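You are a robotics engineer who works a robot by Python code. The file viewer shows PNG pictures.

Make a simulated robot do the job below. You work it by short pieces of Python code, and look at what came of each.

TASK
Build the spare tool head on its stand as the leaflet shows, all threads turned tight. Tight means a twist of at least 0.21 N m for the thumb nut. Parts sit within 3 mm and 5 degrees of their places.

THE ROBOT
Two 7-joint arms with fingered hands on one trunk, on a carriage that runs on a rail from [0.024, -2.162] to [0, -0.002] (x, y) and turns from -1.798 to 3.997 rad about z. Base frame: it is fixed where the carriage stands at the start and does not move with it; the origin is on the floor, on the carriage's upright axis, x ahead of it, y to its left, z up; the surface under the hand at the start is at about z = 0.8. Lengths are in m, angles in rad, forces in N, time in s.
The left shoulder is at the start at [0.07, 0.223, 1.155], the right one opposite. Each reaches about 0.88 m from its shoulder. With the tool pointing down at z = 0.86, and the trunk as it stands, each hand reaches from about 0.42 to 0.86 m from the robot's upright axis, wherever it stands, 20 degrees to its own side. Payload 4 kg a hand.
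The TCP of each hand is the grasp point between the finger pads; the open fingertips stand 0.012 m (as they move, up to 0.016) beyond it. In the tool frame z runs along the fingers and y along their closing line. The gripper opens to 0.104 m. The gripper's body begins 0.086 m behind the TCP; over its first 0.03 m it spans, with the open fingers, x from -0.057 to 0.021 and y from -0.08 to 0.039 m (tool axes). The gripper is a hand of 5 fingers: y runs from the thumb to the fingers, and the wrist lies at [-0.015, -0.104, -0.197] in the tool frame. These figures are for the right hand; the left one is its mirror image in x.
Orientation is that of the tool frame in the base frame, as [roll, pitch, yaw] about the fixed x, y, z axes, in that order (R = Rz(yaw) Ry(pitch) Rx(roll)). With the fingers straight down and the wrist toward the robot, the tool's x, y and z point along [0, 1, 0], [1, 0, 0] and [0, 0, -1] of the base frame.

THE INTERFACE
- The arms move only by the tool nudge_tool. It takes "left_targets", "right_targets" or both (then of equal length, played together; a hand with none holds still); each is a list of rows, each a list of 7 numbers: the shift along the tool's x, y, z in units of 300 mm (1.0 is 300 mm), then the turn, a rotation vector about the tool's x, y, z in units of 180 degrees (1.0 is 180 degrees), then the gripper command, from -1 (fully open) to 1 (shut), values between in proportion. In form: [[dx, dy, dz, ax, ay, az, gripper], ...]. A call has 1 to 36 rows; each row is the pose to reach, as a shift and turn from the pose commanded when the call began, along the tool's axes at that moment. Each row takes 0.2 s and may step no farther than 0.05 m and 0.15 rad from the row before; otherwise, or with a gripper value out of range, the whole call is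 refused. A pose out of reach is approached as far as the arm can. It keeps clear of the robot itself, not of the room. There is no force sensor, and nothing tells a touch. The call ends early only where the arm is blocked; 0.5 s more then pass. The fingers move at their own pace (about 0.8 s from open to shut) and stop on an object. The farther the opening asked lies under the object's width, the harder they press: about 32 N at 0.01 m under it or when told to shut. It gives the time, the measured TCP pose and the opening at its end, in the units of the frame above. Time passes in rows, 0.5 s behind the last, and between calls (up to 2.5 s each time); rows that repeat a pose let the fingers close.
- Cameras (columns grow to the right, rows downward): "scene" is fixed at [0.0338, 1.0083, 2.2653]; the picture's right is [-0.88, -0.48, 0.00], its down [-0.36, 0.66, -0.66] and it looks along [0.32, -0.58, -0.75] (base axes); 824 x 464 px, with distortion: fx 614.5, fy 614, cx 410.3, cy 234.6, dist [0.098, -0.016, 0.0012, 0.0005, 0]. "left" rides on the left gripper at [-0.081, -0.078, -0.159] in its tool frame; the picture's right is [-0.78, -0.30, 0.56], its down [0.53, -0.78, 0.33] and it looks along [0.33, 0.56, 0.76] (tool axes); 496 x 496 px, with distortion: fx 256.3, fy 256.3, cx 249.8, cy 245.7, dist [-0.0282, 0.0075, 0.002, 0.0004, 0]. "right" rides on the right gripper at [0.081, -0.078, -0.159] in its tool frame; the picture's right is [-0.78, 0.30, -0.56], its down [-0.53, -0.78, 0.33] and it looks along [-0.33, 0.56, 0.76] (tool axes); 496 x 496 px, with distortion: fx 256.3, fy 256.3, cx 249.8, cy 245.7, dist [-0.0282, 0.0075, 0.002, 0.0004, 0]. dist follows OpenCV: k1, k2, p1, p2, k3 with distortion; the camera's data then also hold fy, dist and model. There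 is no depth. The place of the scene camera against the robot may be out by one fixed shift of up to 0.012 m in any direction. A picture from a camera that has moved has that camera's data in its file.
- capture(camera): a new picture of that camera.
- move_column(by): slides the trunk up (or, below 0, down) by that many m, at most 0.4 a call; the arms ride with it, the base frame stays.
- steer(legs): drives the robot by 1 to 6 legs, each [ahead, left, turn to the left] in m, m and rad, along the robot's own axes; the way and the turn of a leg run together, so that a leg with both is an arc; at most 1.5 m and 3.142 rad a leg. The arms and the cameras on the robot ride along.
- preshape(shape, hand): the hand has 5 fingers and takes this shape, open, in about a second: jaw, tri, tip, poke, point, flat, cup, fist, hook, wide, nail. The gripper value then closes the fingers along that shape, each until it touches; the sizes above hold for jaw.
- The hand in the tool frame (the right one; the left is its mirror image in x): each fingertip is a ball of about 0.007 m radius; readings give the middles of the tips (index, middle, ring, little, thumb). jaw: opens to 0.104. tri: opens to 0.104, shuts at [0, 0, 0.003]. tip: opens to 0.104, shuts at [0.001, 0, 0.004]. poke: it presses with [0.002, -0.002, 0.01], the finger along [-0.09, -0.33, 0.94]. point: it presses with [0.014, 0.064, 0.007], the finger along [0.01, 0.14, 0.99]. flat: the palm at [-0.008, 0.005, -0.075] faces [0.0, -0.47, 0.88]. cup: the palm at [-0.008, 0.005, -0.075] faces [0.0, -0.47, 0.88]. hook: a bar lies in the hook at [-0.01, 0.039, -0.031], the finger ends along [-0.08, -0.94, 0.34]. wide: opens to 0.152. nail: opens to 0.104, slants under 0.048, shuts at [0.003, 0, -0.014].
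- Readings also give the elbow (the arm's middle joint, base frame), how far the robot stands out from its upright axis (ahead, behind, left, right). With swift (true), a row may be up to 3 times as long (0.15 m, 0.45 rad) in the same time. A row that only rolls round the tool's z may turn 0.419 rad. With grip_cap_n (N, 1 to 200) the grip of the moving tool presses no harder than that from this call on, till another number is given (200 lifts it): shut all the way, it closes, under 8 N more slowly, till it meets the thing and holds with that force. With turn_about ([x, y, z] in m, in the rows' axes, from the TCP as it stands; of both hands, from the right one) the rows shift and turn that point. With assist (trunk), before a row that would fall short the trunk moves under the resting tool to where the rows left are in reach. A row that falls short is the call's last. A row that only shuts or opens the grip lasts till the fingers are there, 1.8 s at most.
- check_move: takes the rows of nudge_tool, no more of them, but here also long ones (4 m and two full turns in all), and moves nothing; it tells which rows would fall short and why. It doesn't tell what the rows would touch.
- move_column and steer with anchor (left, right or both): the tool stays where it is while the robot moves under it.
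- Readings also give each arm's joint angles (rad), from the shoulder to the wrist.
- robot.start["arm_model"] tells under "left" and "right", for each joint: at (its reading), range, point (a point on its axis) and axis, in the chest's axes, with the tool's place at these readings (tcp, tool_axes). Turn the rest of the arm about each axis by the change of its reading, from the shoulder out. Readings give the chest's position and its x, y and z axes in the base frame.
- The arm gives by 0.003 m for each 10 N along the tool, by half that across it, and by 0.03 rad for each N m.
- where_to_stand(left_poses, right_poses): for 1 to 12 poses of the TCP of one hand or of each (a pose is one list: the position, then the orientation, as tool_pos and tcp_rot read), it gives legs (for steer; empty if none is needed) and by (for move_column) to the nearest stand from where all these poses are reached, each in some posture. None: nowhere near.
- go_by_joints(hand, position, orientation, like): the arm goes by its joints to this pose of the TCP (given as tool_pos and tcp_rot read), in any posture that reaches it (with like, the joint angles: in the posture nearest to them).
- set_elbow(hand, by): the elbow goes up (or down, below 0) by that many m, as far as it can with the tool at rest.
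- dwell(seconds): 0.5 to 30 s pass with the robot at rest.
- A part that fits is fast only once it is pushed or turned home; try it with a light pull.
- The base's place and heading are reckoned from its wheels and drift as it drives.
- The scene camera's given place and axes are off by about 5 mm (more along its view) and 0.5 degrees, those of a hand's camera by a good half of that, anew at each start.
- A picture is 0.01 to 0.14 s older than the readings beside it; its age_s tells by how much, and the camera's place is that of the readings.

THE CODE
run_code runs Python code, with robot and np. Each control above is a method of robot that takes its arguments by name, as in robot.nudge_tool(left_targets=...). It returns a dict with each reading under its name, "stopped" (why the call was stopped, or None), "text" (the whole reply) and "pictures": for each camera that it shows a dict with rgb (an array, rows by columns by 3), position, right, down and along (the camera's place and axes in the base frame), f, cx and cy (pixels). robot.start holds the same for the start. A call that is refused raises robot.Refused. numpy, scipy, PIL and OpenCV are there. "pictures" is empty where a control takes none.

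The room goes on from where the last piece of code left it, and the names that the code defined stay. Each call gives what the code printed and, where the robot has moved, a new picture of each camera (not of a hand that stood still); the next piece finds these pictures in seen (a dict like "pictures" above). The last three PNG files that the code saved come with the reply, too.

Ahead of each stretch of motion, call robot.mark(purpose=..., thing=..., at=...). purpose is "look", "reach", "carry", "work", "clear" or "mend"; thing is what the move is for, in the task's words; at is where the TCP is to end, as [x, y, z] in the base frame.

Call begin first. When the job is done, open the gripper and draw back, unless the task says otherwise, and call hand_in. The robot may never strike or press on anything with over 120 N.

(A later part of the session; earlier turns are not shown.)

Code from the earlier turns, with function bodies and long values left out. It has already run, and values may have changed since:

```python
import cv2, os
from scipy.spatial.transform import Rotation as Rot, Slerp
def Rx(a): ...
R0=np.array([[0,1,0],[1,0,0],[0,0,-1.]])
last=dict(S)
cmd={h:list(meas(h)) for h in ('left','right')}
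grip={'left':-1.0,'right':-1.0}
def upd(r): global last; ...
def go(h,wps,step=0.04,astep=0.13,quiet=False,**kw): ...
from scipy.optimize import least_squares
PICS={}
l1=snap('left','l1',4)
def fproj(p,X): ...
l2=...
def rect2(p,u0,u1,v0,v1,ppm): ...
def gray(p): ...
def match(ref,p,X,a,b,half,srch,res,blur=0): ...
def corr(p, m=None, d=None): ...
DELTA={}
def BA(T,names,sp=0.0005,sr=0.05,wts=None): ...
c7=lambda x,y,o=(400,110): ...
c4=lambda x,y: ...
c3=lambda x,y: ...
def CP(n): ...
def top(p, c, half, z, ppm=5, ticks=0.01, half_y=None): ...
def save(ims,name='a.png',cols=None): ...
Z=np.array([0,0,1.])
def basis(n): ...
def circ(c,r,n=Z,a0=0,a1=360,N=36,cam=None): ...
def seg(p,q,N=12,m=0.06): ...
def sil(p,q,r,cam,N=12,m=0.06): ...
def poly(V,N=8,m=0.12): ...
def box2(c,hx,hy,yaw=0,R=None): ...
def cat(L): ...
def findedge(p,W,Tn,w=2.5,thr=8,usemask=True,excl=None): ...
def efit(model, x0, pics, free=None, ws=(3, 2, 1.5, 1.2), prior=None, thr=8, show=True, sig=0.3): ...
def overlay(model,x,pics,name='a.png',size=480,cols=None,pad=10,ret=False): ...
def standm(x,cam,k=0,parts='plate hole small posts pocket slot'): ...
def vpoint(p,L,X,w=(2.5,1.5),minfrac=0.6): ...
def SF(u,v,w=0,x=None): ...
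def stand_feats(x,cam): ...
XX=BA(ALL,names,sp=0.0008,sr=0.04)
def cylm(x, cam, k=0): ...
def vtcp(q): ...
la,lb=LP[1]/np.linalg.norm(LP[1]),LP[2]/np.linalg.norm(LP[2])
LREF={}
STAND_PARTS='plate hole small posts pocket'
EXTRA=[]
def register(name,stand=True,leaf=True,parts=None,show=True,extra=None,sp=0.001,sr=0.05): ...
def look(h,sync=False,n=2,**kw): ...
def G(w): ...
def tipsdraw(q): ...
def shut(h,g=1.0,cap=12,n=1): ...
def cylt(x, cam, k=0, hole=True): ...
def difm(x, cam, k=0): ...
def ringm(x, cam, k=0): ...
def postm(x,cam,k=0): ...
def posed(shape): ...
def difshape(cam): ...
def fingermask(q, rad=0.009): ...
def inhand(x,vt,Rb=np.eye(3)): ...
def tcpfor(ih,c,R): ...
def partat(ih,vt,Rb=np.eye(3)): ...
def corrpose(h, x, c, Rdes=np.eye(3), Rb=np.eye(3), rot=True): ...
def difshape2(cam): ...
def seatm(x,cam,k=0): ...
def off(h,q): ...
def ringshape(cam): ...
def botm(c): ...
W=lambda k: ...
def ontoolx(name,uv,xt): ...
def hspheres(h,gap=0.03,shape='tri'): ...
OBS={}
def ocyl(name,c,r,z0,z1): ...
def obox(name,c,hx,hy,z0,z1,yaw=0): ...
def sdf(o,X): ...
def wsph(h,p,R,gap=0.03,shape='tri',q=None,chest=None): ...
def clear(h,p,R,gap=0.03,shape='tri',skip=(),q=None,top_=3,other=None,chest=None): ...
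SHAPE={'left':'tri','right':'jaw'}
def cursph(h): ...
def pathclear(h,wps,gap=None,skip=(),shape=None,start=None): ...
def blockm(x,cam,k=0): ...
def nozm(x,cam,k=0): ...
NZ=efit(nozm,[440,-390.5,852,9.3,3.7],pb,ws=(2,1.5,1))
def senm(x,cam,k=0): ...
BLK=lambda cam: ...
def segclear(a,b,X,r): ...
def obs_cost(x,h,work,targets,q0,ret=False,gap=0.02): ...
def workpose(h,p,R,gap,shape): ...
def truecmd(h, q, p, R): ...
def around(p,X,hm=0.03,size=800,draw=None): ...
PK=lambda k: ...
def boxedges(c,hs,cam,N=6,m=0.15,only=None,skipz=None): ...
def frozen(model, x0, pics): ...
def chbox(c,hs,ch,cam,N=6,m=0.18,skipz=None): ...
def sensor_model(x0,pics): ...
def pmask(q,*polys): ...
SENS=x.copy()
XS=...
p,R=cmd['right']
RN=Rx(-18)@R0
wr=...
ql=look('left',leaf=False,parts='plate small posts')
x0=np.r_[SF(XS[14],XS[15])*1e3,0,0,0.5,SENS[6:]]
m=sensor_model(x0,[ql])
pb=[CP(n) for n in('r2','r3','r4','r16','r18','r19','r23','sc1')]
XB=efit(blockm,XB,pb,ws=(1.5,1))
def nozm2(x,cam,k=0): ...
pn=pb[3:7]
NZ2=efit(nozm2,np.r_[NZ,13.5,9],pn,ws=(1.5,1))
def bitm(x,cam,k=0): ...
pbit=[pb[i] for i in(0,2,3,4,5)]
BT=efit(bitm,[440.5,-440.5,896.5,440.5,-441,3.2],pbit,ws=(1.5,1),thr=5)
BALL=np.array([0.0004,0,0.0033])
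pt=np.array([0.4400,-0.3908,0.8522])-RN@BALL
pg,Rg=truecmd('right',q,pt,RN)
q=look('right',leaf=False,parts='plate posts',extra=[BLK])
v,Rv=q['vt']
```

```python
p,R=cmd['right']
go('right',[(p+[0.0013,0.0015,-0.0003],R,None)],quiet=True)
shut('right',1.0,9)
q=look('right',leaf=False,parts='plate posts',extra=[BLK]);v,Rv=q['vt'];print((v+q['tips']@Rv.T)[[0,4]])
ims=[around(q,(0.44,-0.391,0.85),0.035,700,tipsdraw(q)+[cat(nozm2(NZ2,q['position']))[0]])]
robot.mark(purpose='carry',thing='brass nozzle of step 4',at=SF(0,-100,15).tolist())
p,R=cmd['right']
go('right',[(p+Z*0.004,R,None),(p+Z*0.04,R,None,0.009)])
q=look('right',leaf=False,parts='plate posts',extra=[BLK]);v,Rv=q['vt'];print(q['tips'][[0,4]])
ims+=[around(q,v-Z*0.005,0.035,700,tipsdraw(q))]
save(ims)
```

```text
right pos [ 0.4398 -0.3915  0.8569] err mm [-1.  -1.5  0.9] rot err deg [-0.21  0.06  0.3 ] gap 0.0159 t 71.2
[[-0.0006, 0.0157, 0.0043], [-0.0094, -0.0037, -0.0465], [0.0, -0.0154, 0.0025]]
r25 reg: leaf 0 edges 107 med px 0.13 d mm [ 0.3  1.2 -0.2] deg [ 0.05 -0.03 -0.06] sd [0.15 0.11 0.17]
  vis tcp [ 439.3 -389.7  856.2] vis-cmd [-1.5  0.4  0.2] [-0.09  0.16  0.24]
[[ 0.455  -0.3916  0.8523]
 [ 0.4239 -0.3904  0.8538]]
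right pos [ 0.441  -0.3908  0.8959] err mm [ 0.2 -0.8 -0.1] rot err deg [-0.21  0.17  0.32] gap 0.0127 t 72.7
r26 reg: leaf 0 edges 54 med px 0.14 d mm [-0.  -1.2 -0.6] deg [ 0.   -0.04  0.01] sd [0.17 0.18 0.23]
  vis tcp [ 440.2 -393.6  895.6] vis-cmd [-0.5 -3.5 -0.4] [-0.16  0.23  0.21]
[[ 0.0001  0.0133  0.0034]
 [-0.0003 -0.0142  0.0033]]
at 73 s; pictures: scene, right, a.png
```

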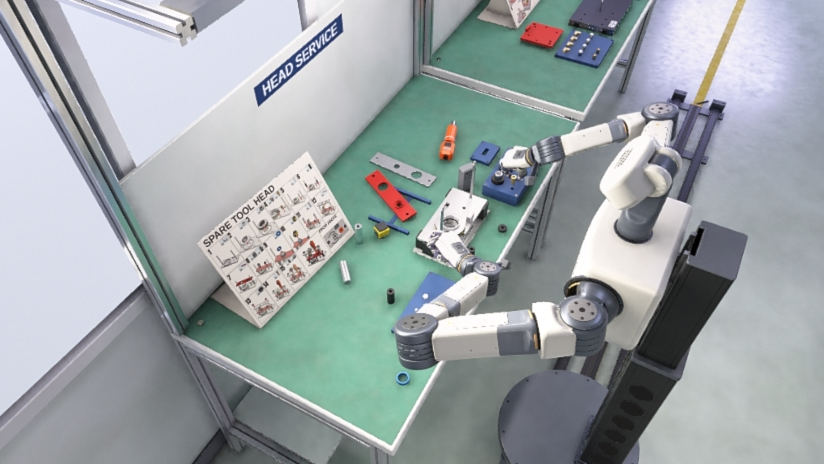

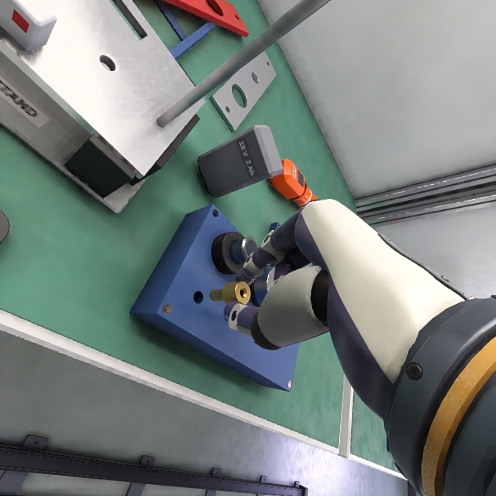

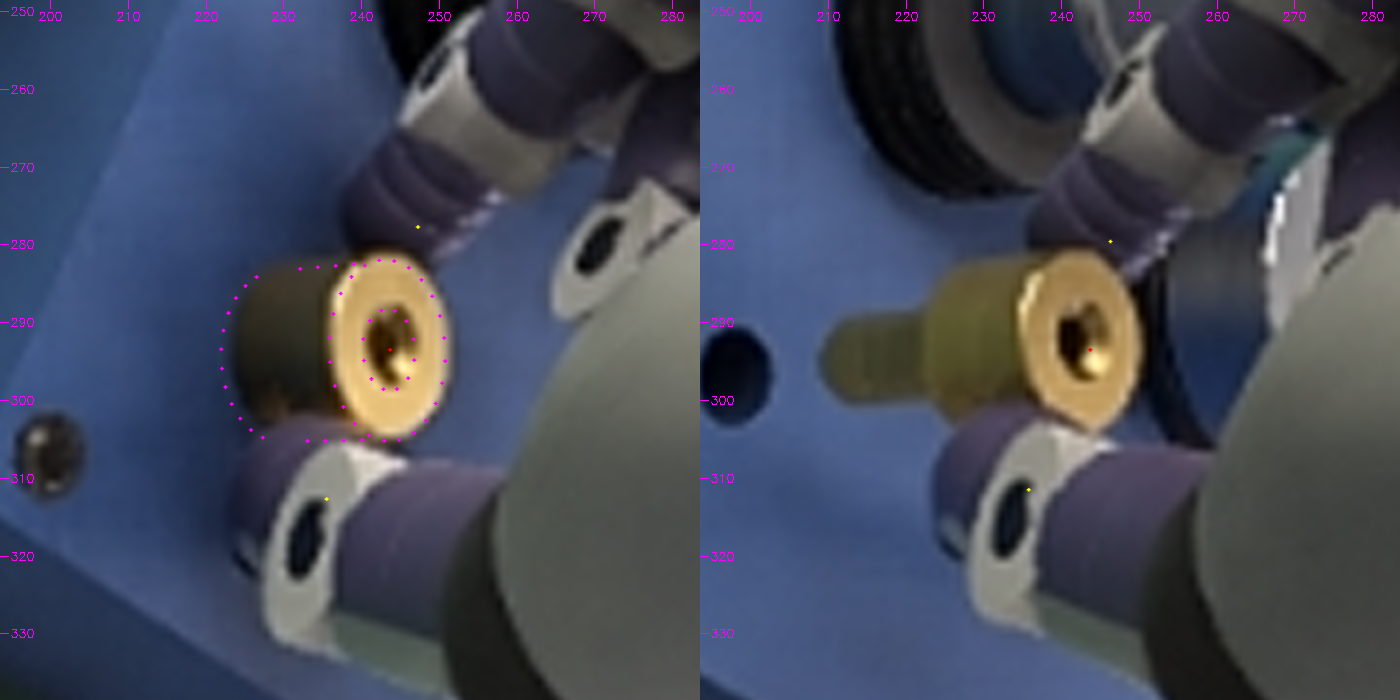

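```python
_reg=register
def register(name,stand=True,leaf=True,parts=None,show=True,extra=None,sp=0.0012,sr=0.05):
    p=PICS[name];sc=np.r_[[1e-3]*3,[np.radians(0.1)]*3];best=None
    starts=[np.zeros(6)]
    if 'cmd' in p and p['hand'] in LASTOFF:
        raw=vtcp(corr(p))[0];starts.append(np.r_[(p['cmd'][0]+LASTOFF[p['hand']]-raw)*1e3,0,0,0])
    if 'tool' in p: starts.append(np.r_[(p['tool'][0]+[-0.0005,0.001,0]-vtcp(corr(p))[0])*1e3,0,0,0])
    for d in starts:
        if np.abs(d).max()>8: continue
        for it,w in enumerate((3.5,2,1.3)):
            q=corr(p,None,d*sc)
            if it<2:
                LO=[]
                if leaf:
                    for k,ref in LREF.items():
                        m=match(ref,q,XX[k],la,lb,0.015,0.004,0.0005,2.0)
                        if m and m[1]>0.9: LO.append((XX[k],m[0]))
            L=(standm(XS,q['position'],0,parts or STAND_PARTS) if stand else [])
            for f in EXTRA+(extra or []): L=L+f(q['position'])
            if L: W,Tn=cat(L);tg,n,ok,b=findedge(q,W,Tn,w,thr=12)
            def res(y,raw=False):
                qq=corr(p,None,y*sc);o=[np.zeros(0)]
                if LO: o.append((fproj(qq,np.array([a for a,_ in LO]))-np.array([a for _,a in LO])).ravel()/0.25)
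                if L: o.append(((fproj(qq,W)-tg)*n).sum(1)[ok]/0.3)
                e=np.concatenate(o)
                if raw: return e
                e=np.sign(e)*np.sqrt(np.log1p(e*e))
                return np.r_[e,y[:3]*1e-3/sp,y[3:]*0.1/sr]
            s=least_squares(res,d,method='lm');d=s.x
        e=res(d,True);score=np.exp(-0.5*e*e).sum()
        if best is None or score>best[0]+1: best=(score,d,e,len(LO),int(ok.sum()) if L else 0,s)
        if len(LO)>15: break
    score,d,e,nl,ne,s=best;DELTA[name]=d*sc
    if show: print(name,'reg: leaf',nl,'edges',ne,'med px',(np.median(np.abs(e))*0.3).round(2) if len(e) else None,'d mm',d[:3].round(1),'sd',np.sqrt(np.diag(np.linalg.inv(s.jac.T@s.jac)))[:3].round(2))
    if 'cmd' in p: LASTOFF[p['hand']]=vtcp(CP(name))[0]-p['cmd'][0]
    return CP(name)
LASTOFF={'right':np.array([-0.001,0.0004,0]),'left':np.zeros(3)}
q=register('r26',leaf=False,parts='plate posts',extra=[BLK]);q['vt']=vtcp(q);print(q['vt'][0]-q['cmd'][0])
def nozshape(cam,L=0.020):
    b=-Z*0.014;e=b-Z*L
    return [circ(0*Z,0.0088,N=24),circ(0*Z,0.0039,N=12),circ(b,0.0088,a0=-75,a1=75,N=12,cam=cam),circ(e,0.0047,a0=-75,a1=75,N=10,cam=cam)]+sil(0*Z,b,0.0088,cam,6,0.2)+sil(b,e,0.0048,cam,10,0.2)
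def nzm(x,cam,k=0): return posed(lambda c:nozshape(c,x[6]/1e3))()(x,cam,k)
pmask(q,[(222,308),(228,302),(238,301),(246,304),(262,305),(262,340),(222,330)])
x=efit(nzm,np.r_[q['vt'][0]*1e3+[0.7,-1,-1.2],0,0,0,20],[q],free=[0,1,3,4,6],ws=(2,1.5,1),prior=[3,3,1,2,2,2,5]);ims=overlay(nzm,x,[q],size=500,ret=True)
IH=inhand(x,q['vt']);print(IH[0])
del OBS['nozzle']
ph,Rh=tcpfor(IH,SF(0,XS[9],14+x[6]+8),np.eye(3));Rh=RN;ph=SF(0,XS[9],14+x[6]+8)-Rh@IH[0]
ph,Rh=truecmd('right',q,ph,Rh)
wr=[((0.44,-0.37,0.925),Rh,None),((0.448,-0.25,0.935),Rh,None),((0.48,-0.218,0.935),Rh,None),(ph+[0,0.002,0.02],Rh,None),(ph,Rh,None,0.02)]
pathclear('right',wr,gap=0.016)
go('right',wr,step=0.04)
q=look('right',leaf=False,parts='plate posts slot');ql=look('left',leaf=False,parts='plate small posts')
pmask(q,[(222,308),(228,302),(238,301),(246,304),(262,305),(262,340),(222,330)])
x=efit(nzm,np.r_[partat(IH,q['vt']),x[6]],[q,ql],free=[0,1,2,3,4,6],ws=(2.5,1.5,1),prior=[3,3,3,4,4,2,5]);print(SF(0,XS[9]),inhand(x,q['vt'])[0])
save(ims+[around(k,SF(0,-100,22),0.03,700,[PK(k),cat(nzm(x,k['position'],i))[0]]) for i,k in enumerate((q,ql))])
```

```text
r26 reg: leaf 0 edges 123 med px 0.09 d mm [ 0.1  2.4 -1.1] sd [0.17 0.11 0.17]
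[-0.0004  0.0003 -0.001 ]
fit [ 441.53 -389.74  893.76   -0.36    1.43    0.     18.68] 
 sd [0.08 0.08 0.   0.53 0.39 0.   0.38] n [73] med px 0.13
[0.0004 0.0011 0.0011]
right path clearance [(11.1, 'postR', 'little', 0.96), (21.2, 'sensor', 'thumb', 0.96), (29.3, 'stand', 'index', 0.96), (32.0, 'lenstop', 'index', 0.0), (45.8, 'lens', 'index', 0.0)] ik err 0.0002 q end [ 0.83  0.72 -0.89  2.09  0.41 -1.79  0.78]
right pos [ 0.5326 -0.2278  0.8973] err mm [-0.1 -2.9 -0.9] rot err deg [0.03 0.05 0.26] gap 0.0123 t 75.4
r27 reg: leaf 0 edges 89 med px 0.11 d mm [-0.9  1.3 -0.4] sd [0.14 0.12 0.15]
  vis tcp [ 531.1 -225.2  897.7] vis-cmd [-1.6 -0.3 -0.4] [0.06 0.21 0.14]
l28 reg: leaf 0 edges 124 med px 0.17 d mm [-2.2  0.4 -1.2] sd [0.24 0.13 0.23]
  vis tcp [512.7   6.3 908.9] vis-cmd [-0.3 -0.6  0.2] [ 0.05 -0.05  0.03]
fit [ 532.74 -225.38  895.95   -1.84    0.74    0.04   19.87] 
 sd [0.13 0.15 0.1  0.38 0.33 0.   0.19] n [73, 73] med px 0.26
[ 0.5335 -0.2246  0.8553] [0.0004 0.0016 0.0018]
at 75 s; pictures: scene, right
```

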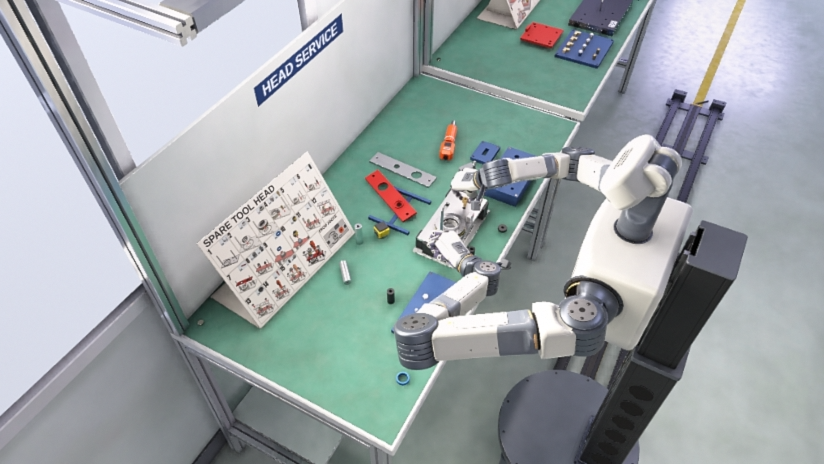

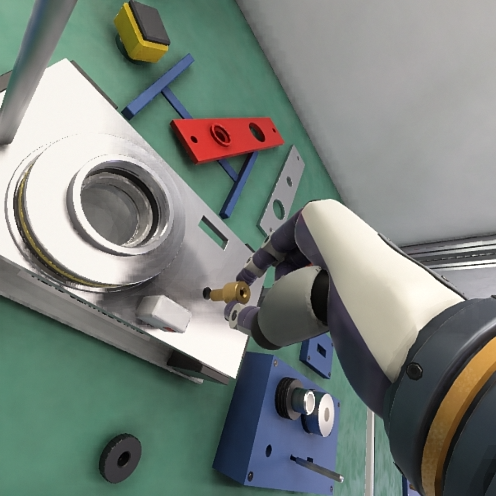

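```python
save([around(k,SF(0,-100,22),0.03,800,[PK(k),cat(nzm(x,k['position'],i))[0]]) for i,k in enumerate((q,ql))],'b.png');print(os.listdir('.')[:20])
```

```text
['now.json', '.link', '.new', 'a.png', '.mark', 'c.png', '.shown', 'printed.txt', 'pics', 'b.png']
at 75 s; pictures: b.png
```

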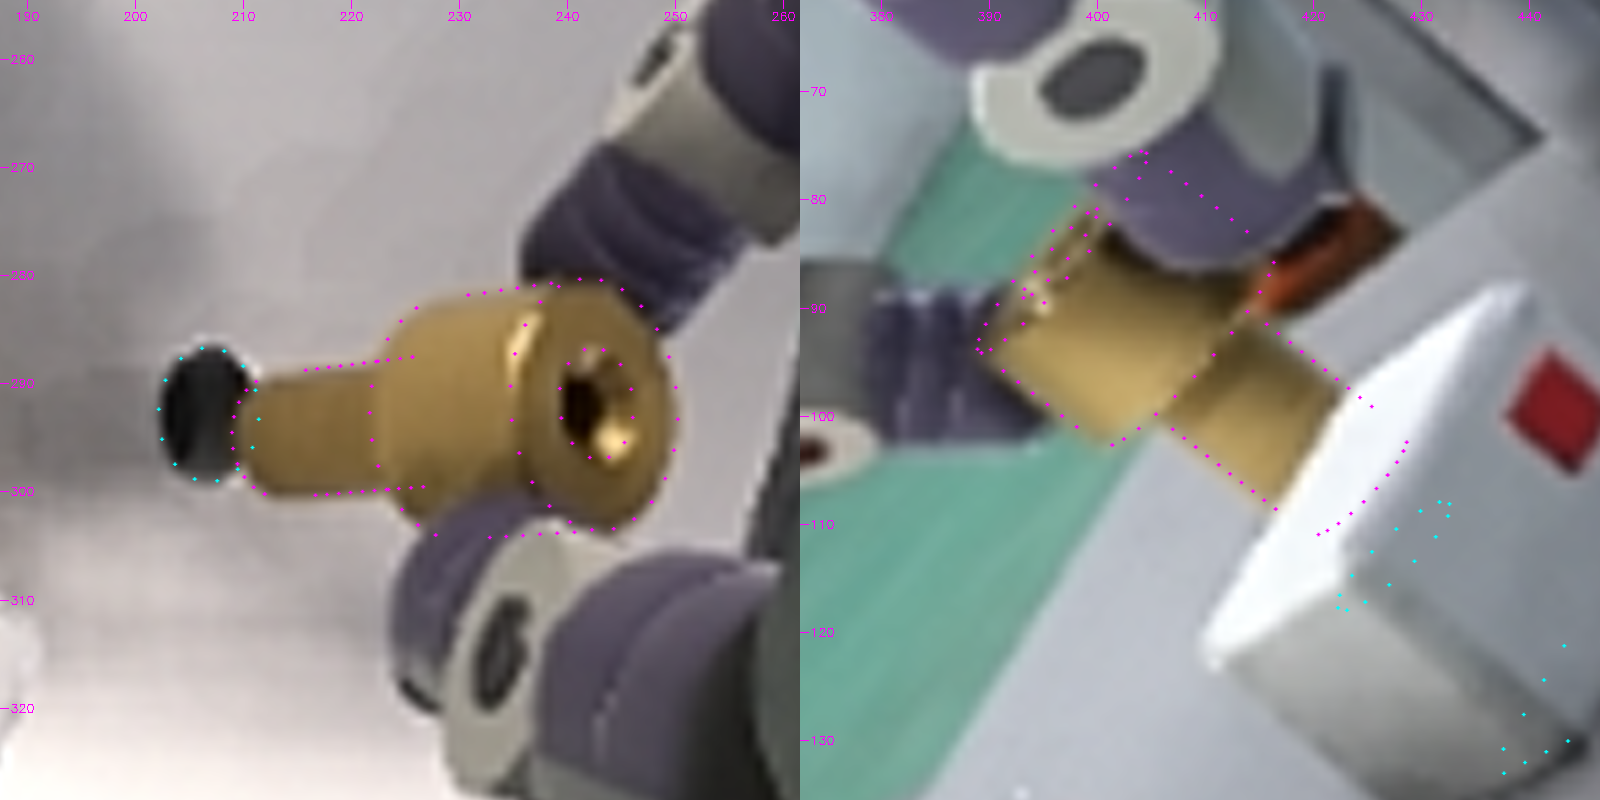

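```python
TH2=[(222,308),(228,302),(238,301),(246,304),(262,305),(262,340),(222,330)]
SENSMASK=[(408,122),(421,96),(437,86),(460,105),(445,135),(428,140)]
def nozshape(cam,L=0.020,r=0.0049):
    b=-Z*0.014;e=b-Z*L
    return [circ(0*Z,0.0088,N=24),circ(0*Z,0.0039,N=12),circ(b,0.0088,a0=-75,a1=75,N=12,cam=cam),circ(e,r-0.0003,a0=-70,a1=70,N=10,cam=cam)]+sil(0*Z,b,0.009,cam,6,0.2)+sil(b-Z*0.003,e,r,cam,12,0.12)
def nzm(x,cam,k=0): return posed(lambda c:nozshape(c,x[6]/1e3,x[7]/1e3))()(x,cam,k)
pmask(ql,SENSMASK,[(398,70),(399,81),(408,88),(418,86),(424,75)])
x=efit(nzm,np.r_[x,4.9],[q,ql],free=[0,1,2,3,4,6,7],ws=(1.5,1),prior=[3,3,3,4,4,2,5,1]);NZD=x[6:].copy()
IH=inhand(x,q['vt']);x[5]=0
p1,R1=corrpose('right',x,SF(0,XS[9],14+NZD[0]+2.2))
go('right',[(p1,R1,None,0.004)])
q=pmask(look('right',leaf=False,parts='plate posts slot small'),TH2);ql=pmask(look('left',leaf=False,parts='plate posts'),SENSMASK,[(402,73),(403,84),(412,91),(422,89),(428,78)])
x0=np.r_[partat(IH,q['vt']),NZD];print(x0)
x=efit(nzm,x0,[q,ql],free=[0,1,2,3,4],ws=(1.5,1),prior=[1,1,1,1,1,2,5,1])
def tipof(x,L): return x[:3]+Rot.from_rotvec(np.radians(x[3:6])).as_matrix()@np.array([0,0,-L])
print('tip',tipof(x,14+NZD[0]),tipof(x0,14+NZD[0]),'hole',SF(0,XS[9])*1e3)
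save([around(k,SF(0,-100,20),0.027,800,[PK(k),cat(nzm(x,k['position'],i))[0]]) for i,k in enumerate((q,ql))],'a.png')
```

```text
fit [ 532.83 -225.77  895.75    1.04    2.65    0.04   17.96    4.83] 
 sd [0.12 0.14 0.11 0.42 0.34 0.   0.29 0.05] n [80, 54] med px 0.21
right pos [ 0.532  -0.2259  0.8924] err mm [-1.2 -2.3  0.6] rot err deg [ 0.01 -0.06  0.15] gap 0.0123 t 76.2
r28 reg: leaf 0 edges 93 med px 0.1 d mm [-0.5  1.8  0.1] sd [0.13 0.11 0.15]
  vis tcp [ 531.4 -223.1  891.7] vis-cmd [-1.8  0.5 -0.1] [0.14 0.   0.09]
l29 reg: leaf 0 edges 124 med px 0.16 d mm [-2.2  0.5 -1.2] sd [0.23 0.13 0.23]
  vis tcp [512.4   6.5 908.9] vis-cmd [-0.5 -0.4  0.2] [ 0.05 -0.07  0.04]
[ 533.2667 -223.6914  889.7971    0.0897   -0.2045   -0.012    17.9633    4.8282]
fit [ 533.04 -223.29  890.21    0.06    0.22   -0.01   17.96    4.83] 
 sd [0.13 0.14 0.11 0.27 0.26 0.   0.   0.  ] n [78, 47] med px 0.17
tip [ 532.9138 -223.2558  858.2484] [ 533.3807 -223.6414  857.834 ] hole [ 533.4743 -224.5633  855.273 ]
at 76 s; pictures: scene, right, a.png
```

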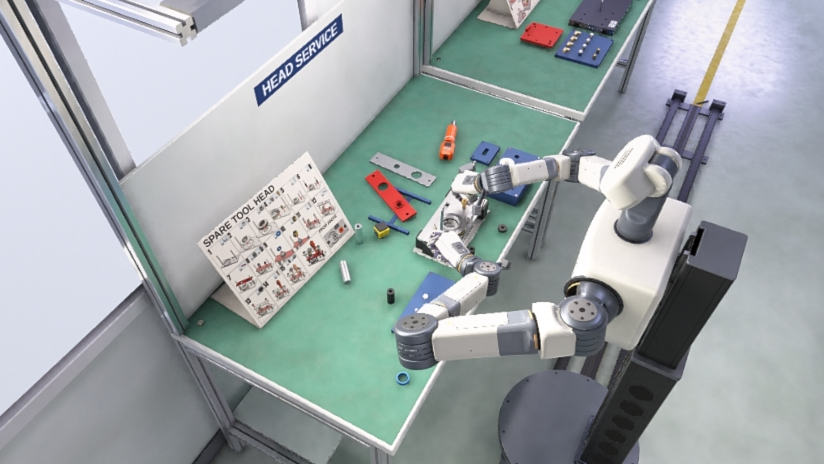

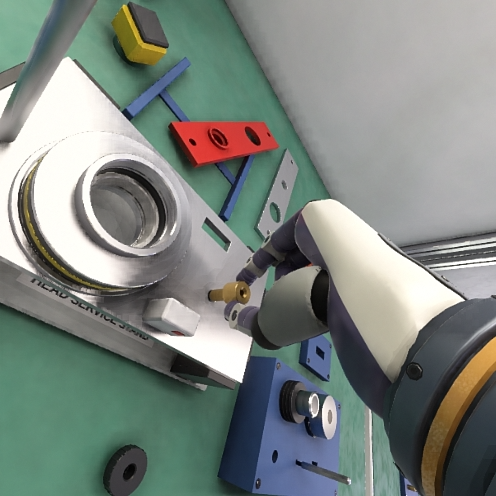

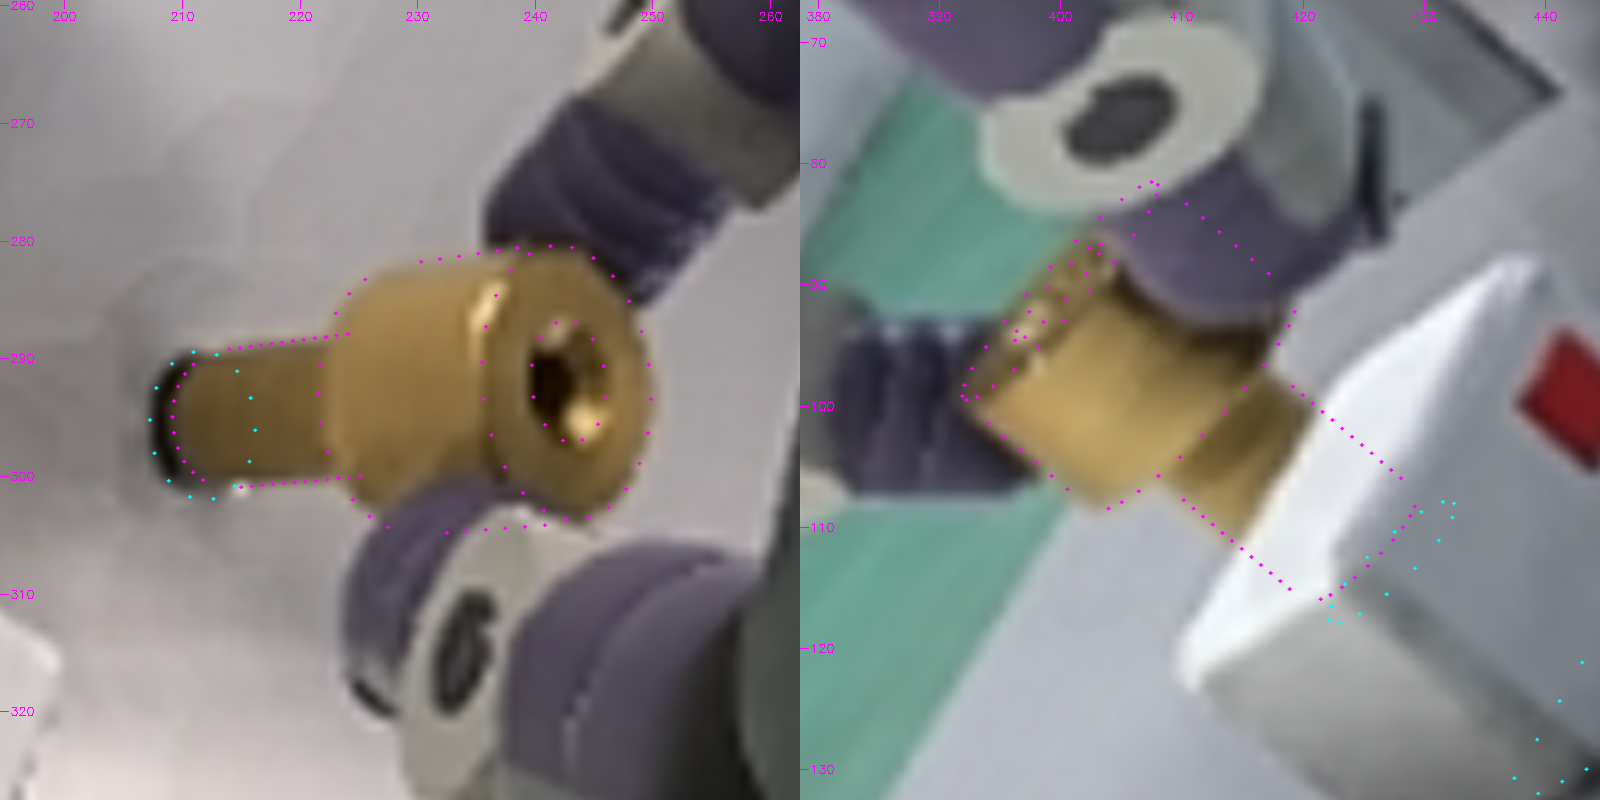

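```python
robot.mark(purpose='work',thing='brass nozzle of step 4, into its hole',at=SF(0,-100,15).tolist())
p,R=cmd['right'];d=np.array([0.0004,-0.0008,0])
go('right',[(p+d,R,None),(p+d-Z*0.008,R,None,0.002)])
q=pmask(look('right',leaf=False,parts='plate posts slot'),TH2);ql=pmask(look('left',leaf=False,parts='plate posts'),SENSMASK)
x0=np.r_[partat(IH,q['vt']),NZD];print(x0)
save([around(k,SF(0,-100,16),0.027,800,[PK(k),cat(nzm(x0,k['position'],i))[0]]) for i,k in enumerate((q,ql))],'a.png')
```

```text
right pos [ 0.5332 -0.2256  0.8859] err mm [-0.4 -1.2  2.1] rot err deg [ 0.06 -0.16  0.25] gap 0.0123 t 77.6
r29 reg: leaf 0 edges 80 med px 0.11 d mm [-1.2  2.1 -0.3] sd [0.13 0.11 0.15]
  vis tcp [ 531.5 -223.5  884.6] vis-cmd [-2.1  0.9  0.8] [ 0.09 -0.15  0.12]
l30 reg: leaf 0 edges 114 med px 0.18 d mm [-2.1  0.5 -1.3] sd [0.24 0.13 0.23]
  vis tcp [512.4   6.7 909. ] vis-cmd [-0.6 -0.3  0.3] [ 0.04 -0.1   0.03]
[ 533.3383 -224.1208  882.6937    0.035    -0.3621    0.0213   17.9633    4.8282]
at 78 s; pictures: scene, right, a.png
```

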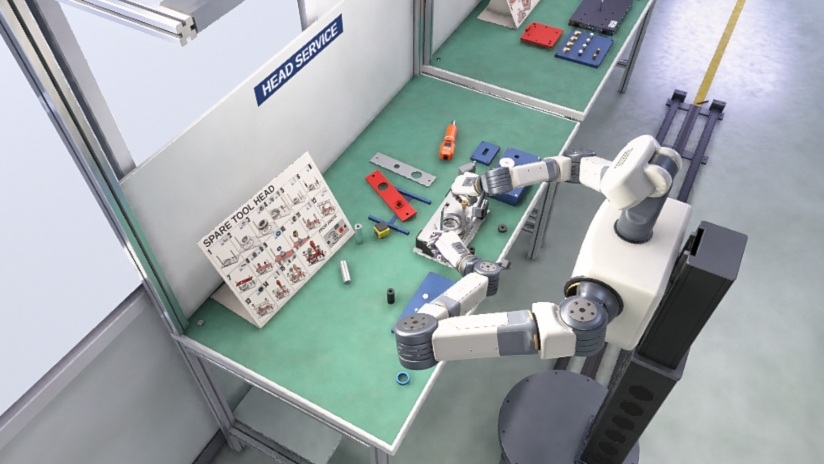

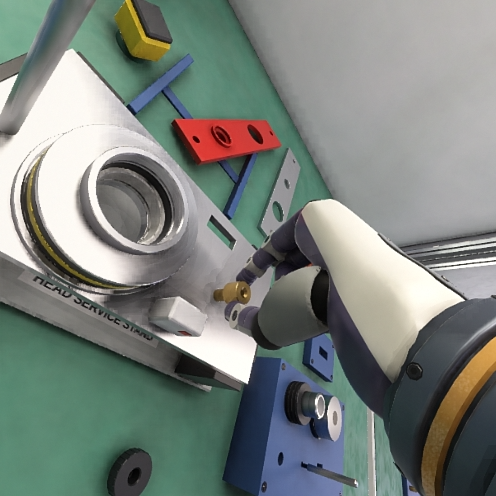

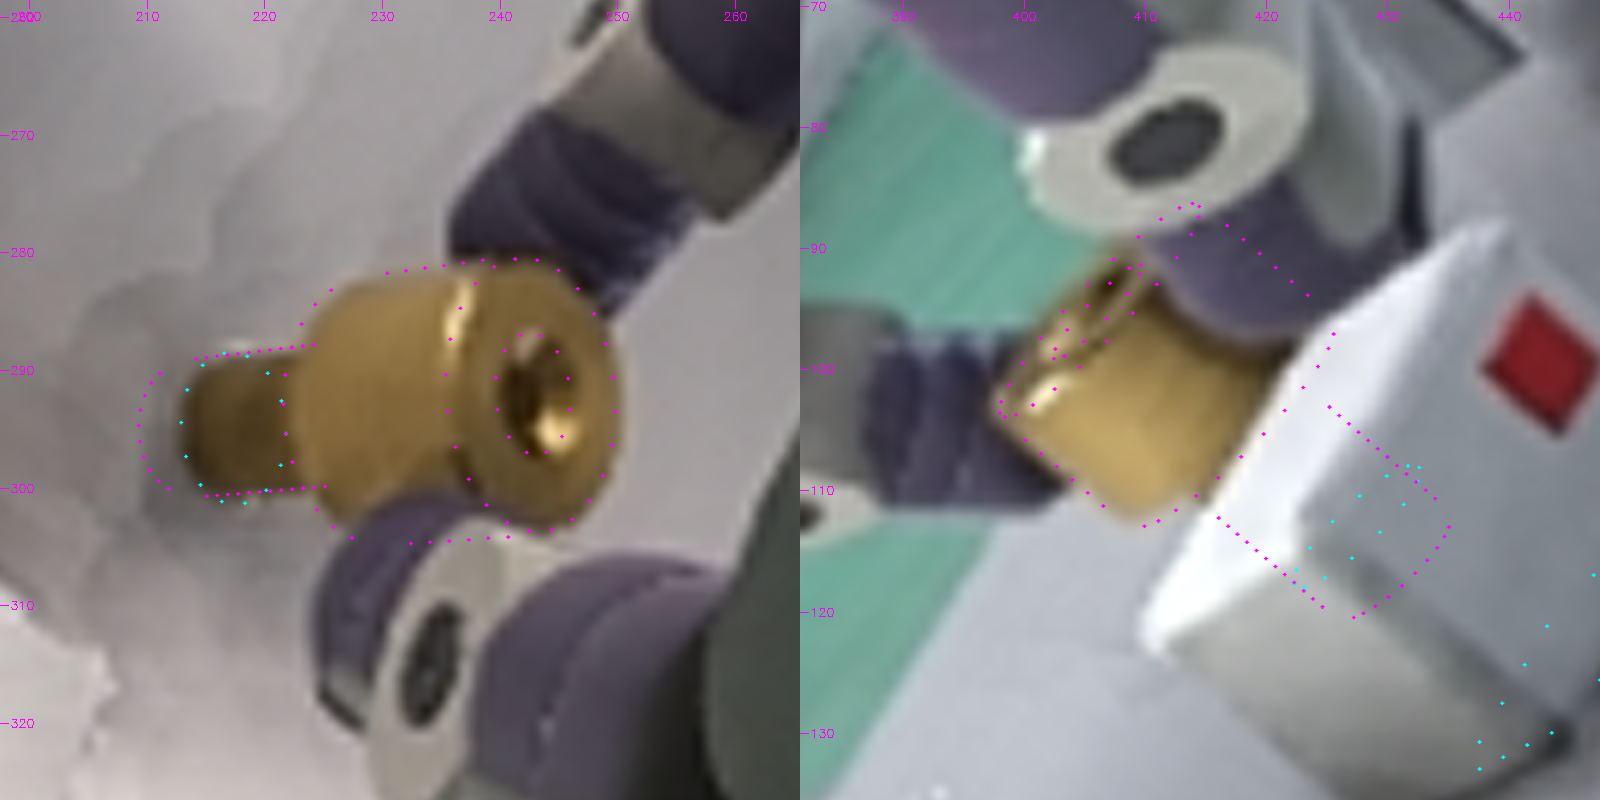

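```python
def nozhead(cam):
    b=-Z*0.014
    return [circ(0*Z,0.0088,N=30),circ(0*Z,0.0039,N=14),circ(b,0.0088,a0=-75,a1=75,N=12,cam=cam)]+sil(0*Z,b,0.009,cam,6,0.2)+sil(b-Z*0.004,b-Z*0.013,0.00483,cam,8,0.1)
mh=posed(nozhead)()
pmask(ql,SENSMASK,[(406,78),(408,89),(416,97),(426,95),(432,84)])
for t in(0,4,8):
    xi=x0[:6].copy();xi[3]-=t*0.8;xi[4]-=t*0.6
    x=efit(mh,xi,[q,ql],free=[0,1,2,3,4],ws=(1.5,1.2,1),prior=[2,2,2,6,6,1]);print(tipof(x,32))
save([around(k,SF(0,-100,18),0.02,800,[PK(k),cat(mh(x,k['position'],i))[0]]) for i,k in enumerate((q,ql))],'a.png')
```

```text
fit [ 533.18 -223.92  883.48   -0.33   -0.03    0.02] 
 sd [0.12 0.13 0.1  0.43 0.36 0.  ] n [72, 40] med px 0.15
[ 533.1966 -224.1048  851.4854]
fit [ 533.08 -223.62  883.55   -2.     -0.75    0.02] 
 sd [0.12 0.13 0.1  0.47 0.37 0.  ] n [69, 40] med px 0.14
[ 533.5058 -224.74    851.5752]
fit [ 533.04 -223.54  883.57   -2.38   -0.95    0.02] 
 sd [0.12 0.14 0.1  0.47 0.38 0.  ] n [69, 40] med px 0.15
[ 533.5694 -224.8659  851.5983]
at 78 s; pictures: a.png
```

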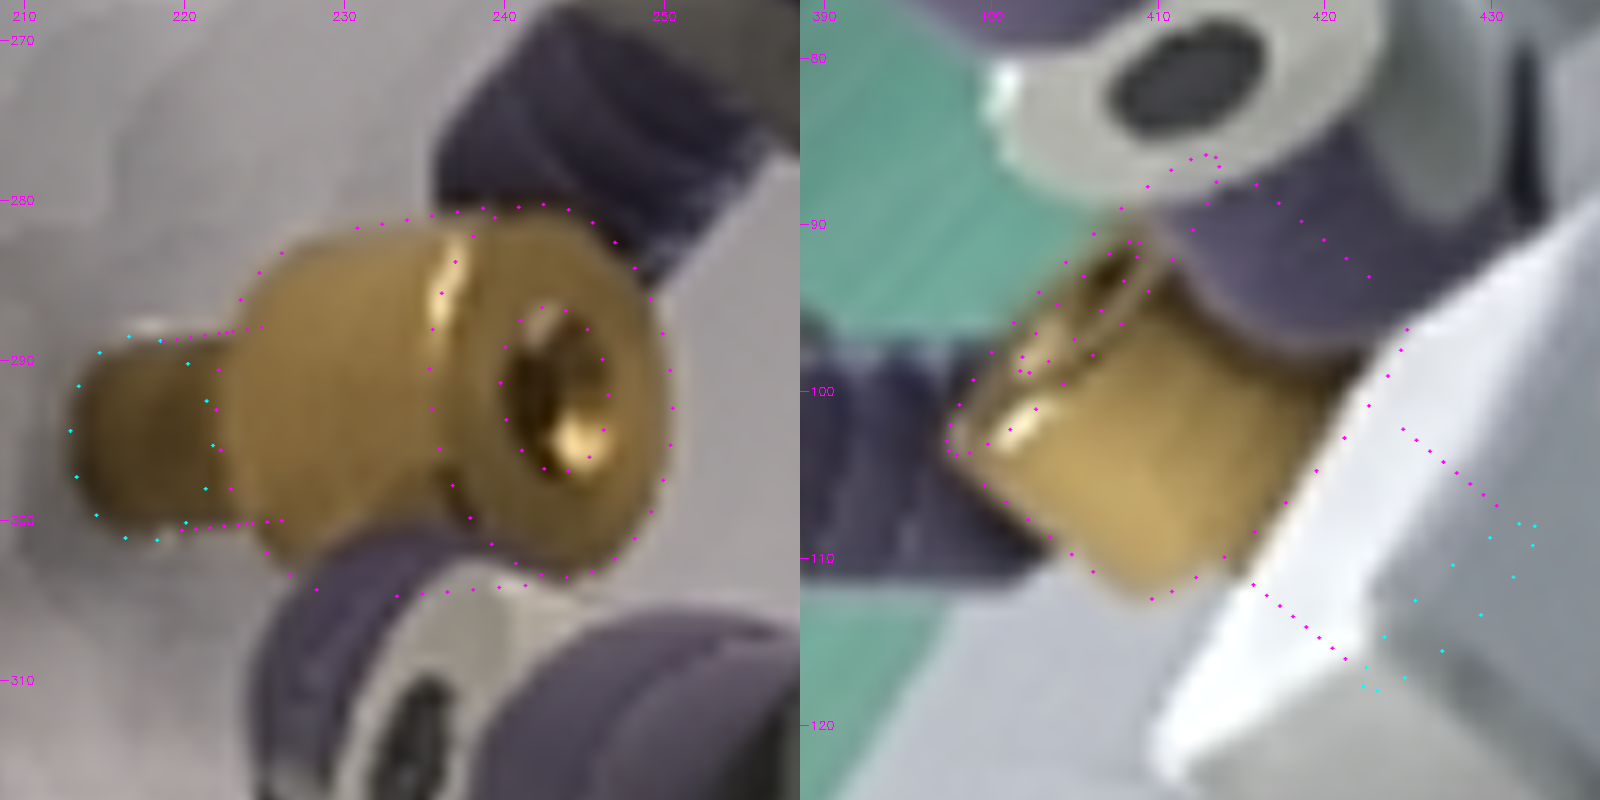

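```python
p,R=cmd['right'];d=np.array([0.0003,-0.0006,0])
go('right',[(p+d-Z*0.002,R,None),(p+d-Z*0.0158,R,None,0.003)])
q=pmask(look('right',leaf=False,parts='plate posts slot'),TH2);ql=pmask(look('left',leaf=False,parts='plate posts'),SENSMASK)
x=efit(mh,[533.4,-224.5,869.3,0,0,0],[q],free=[0,1,2],ws=(1.5,1.2,1),prior=[.3,.3,3,6,6,1])
save([around(k,SF(0,-100,10),0.025,800,[cat(mh(x,k['position'],i))[0]]) for i,k in enumerate((q,ql))],'a.png')
```

```text
right pos [ 0.5332 -0.2256  0.874 ] err mm [-0.7 -0.6  6. ] rot err deg [-0.06 -0.43 -0.  ] gap 0.0127 t 79.2
r30 reg: leaf 0 edges 76 med px 0.14 d mm [-0.3  1.6  0.7] sd [0.12 0.11 0.16]
  vis tcp [ 531.7 -224.   873.5] vis-cmd [-2.3  1.   5.5] [ 0.02 -0.32  0.04]
l31 reg: leaf 0 edges 110 med px 0.15 d mm [-1.4  0.7 -1.8] sd [0.24 0.13 0.23]
  vis tcp [511.9   6.7 909.3] vis-cmd [-1.1 -0.3  0.6] [ 0.03 -0.01 -0.  ]
fit [ 533.67 -224.35  868.69    0.      0.      0.  ] 
 sd [0.19 0.24 0.27 0.   0.   0.  ] n [33] med px 0.21
at 79 s; pictures: scene, right, a.png
```

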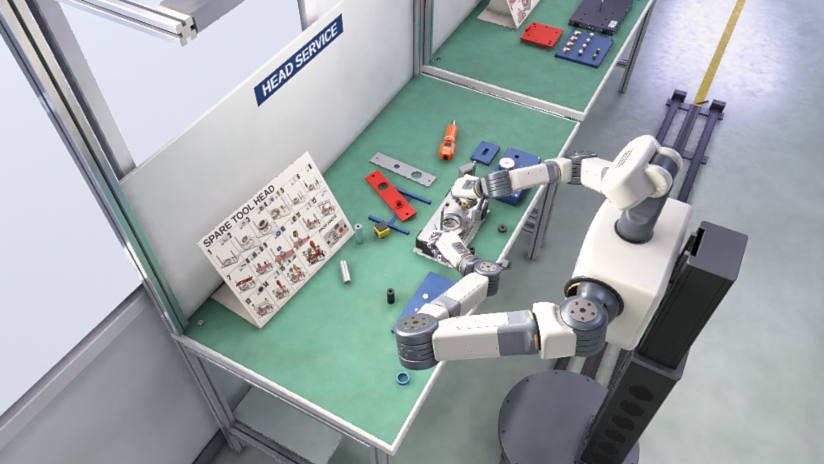

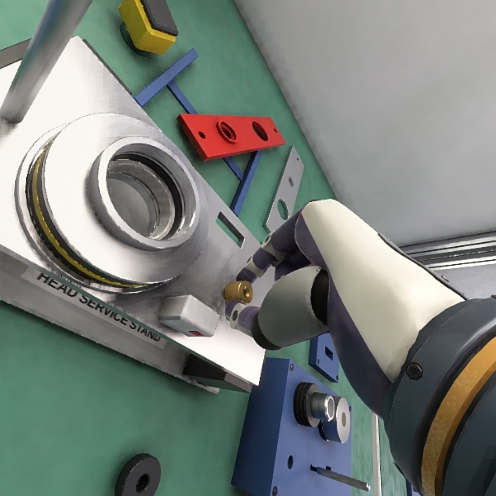

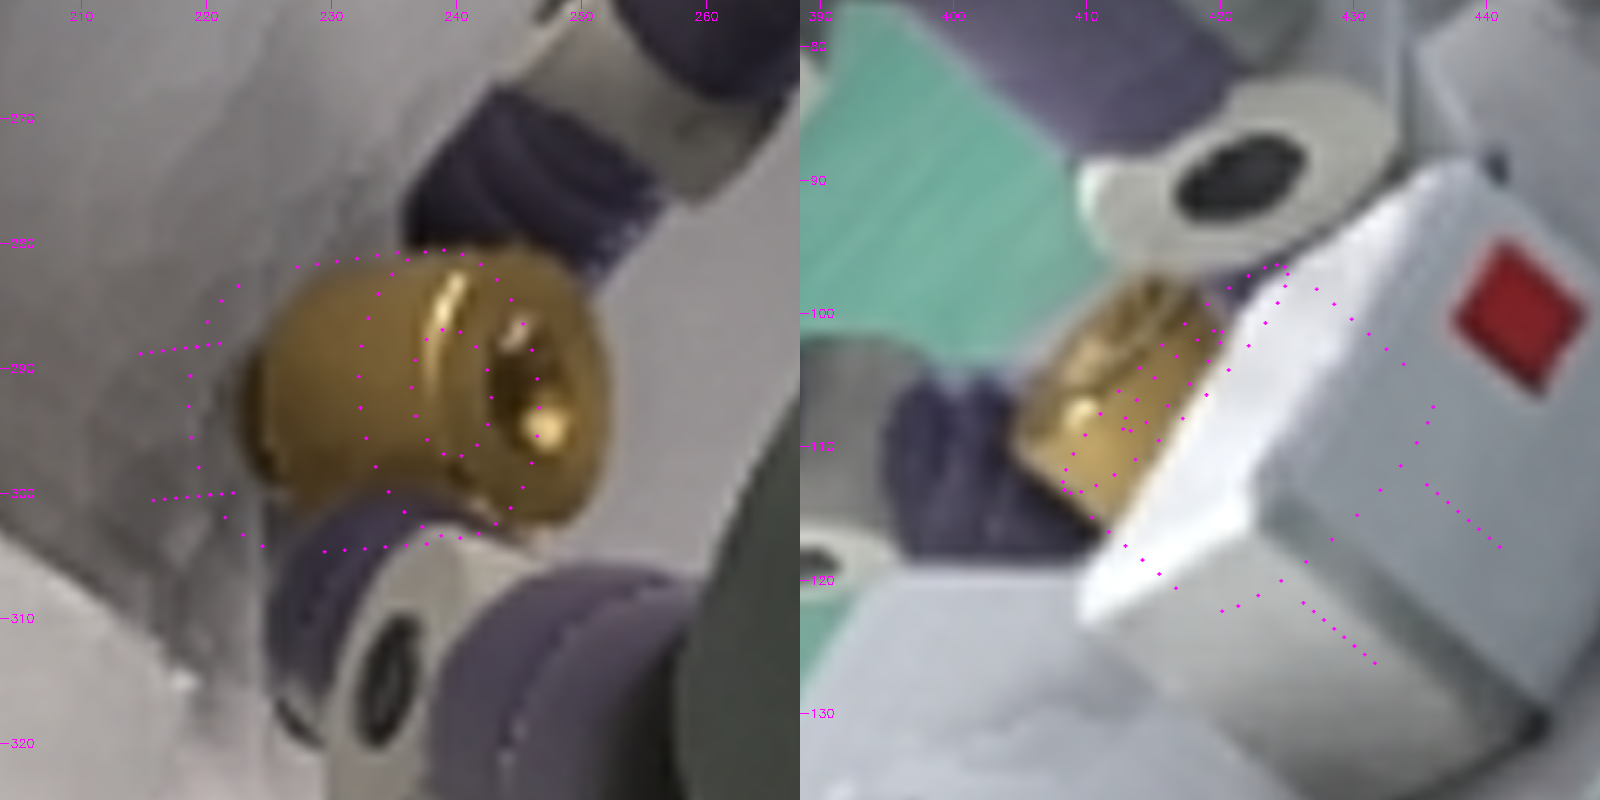

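```python
def nozhead2(cam):
    b=-Z*0.014
    return [circ(0*Z,0.0088,N=30),circ(0*Z,0.0039,N=14),circ(b,0.0088,a0=-75,a1=75,N=12,cam=cam)]+sil(0*Z,b,0.009,cam,6,0.2)
mh2=posed(nozhead2)()
pmask(ql,SENSMASK,[(408,86),(412,96),(420,98),(432,90),(432,84)])
for t in(-3,0,3):
    x=efit(mh2,[533.5,-224.5,875,-t*.8,-t*.6,0],[q,ql],free=[0,1,2,3,4],ws=(2,1.5,1.2,1),prior=[2,2,2,6,6,1]);print(tipof(x,32),tipof(x,x[2]-855.3))
print(q['tips'][[0,4]],last['chest position'])
save([around(k,SF(0,-100,12),0.02,800,[cat(mh2(x,k['position'],i))[0],PK(k)]) for i,k in enumerate((q,ql))],'a.png')
save([rect2(l1,0.58,0.70,0.86,0.96,16),rect2(l2,0.58,0.70,0.86,0.96,16),rect2(l1,0.70,0.80,0.28,0.38,16)],'b.png')
save([around(CP('r23'),SF(0,-100,0),0.015,500),around(CP('l22'),SF(0,-100,0),0.015,500),around(CP('r24'),SF(0,-100,0),0.015,500),around(CP('r23'),SF(-50,-100,-20),0.06,500)],'c.png')
```

```text
fit [ 534.09 -225.04  874.17    0.9     1.51    0.  ] 
 sd [0.14 0.17 0.13 0.54 0.61 0.  ] n [58, 35] med px 0.16
[ 533.2495 -224.5401  842.1803] [ 533.5963 -224.7458  855.3089]
fit [ 534.1  -225.05  874.16    0.89    1.44    0.  ] 
 sd [0.14 0.16 0.13 0.54 0.61 0.  ] n [58, 35] med px 0.17
[ 533.2928 -224.5567  842.1699] [ 533.6231 -224.7603  855.3082]
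fit [ 534.12 -225.05  874.14    0.78    1.5     0.  ] 
 sd [0.14 0.17 0.13 0.54 0.61 0.  ] n [59, 35] med px 0.17
[ 533.2819 -224.6167  842.1564] [ 533.627  -224.7948  855.3082]
[[ 0.0001  0.0135  0.0038]
 [-0.0012 -0.0141  0.0027]] [0.0, -0.0015, 1.1546]
at 79 s; pictures: a.png, c.png
```

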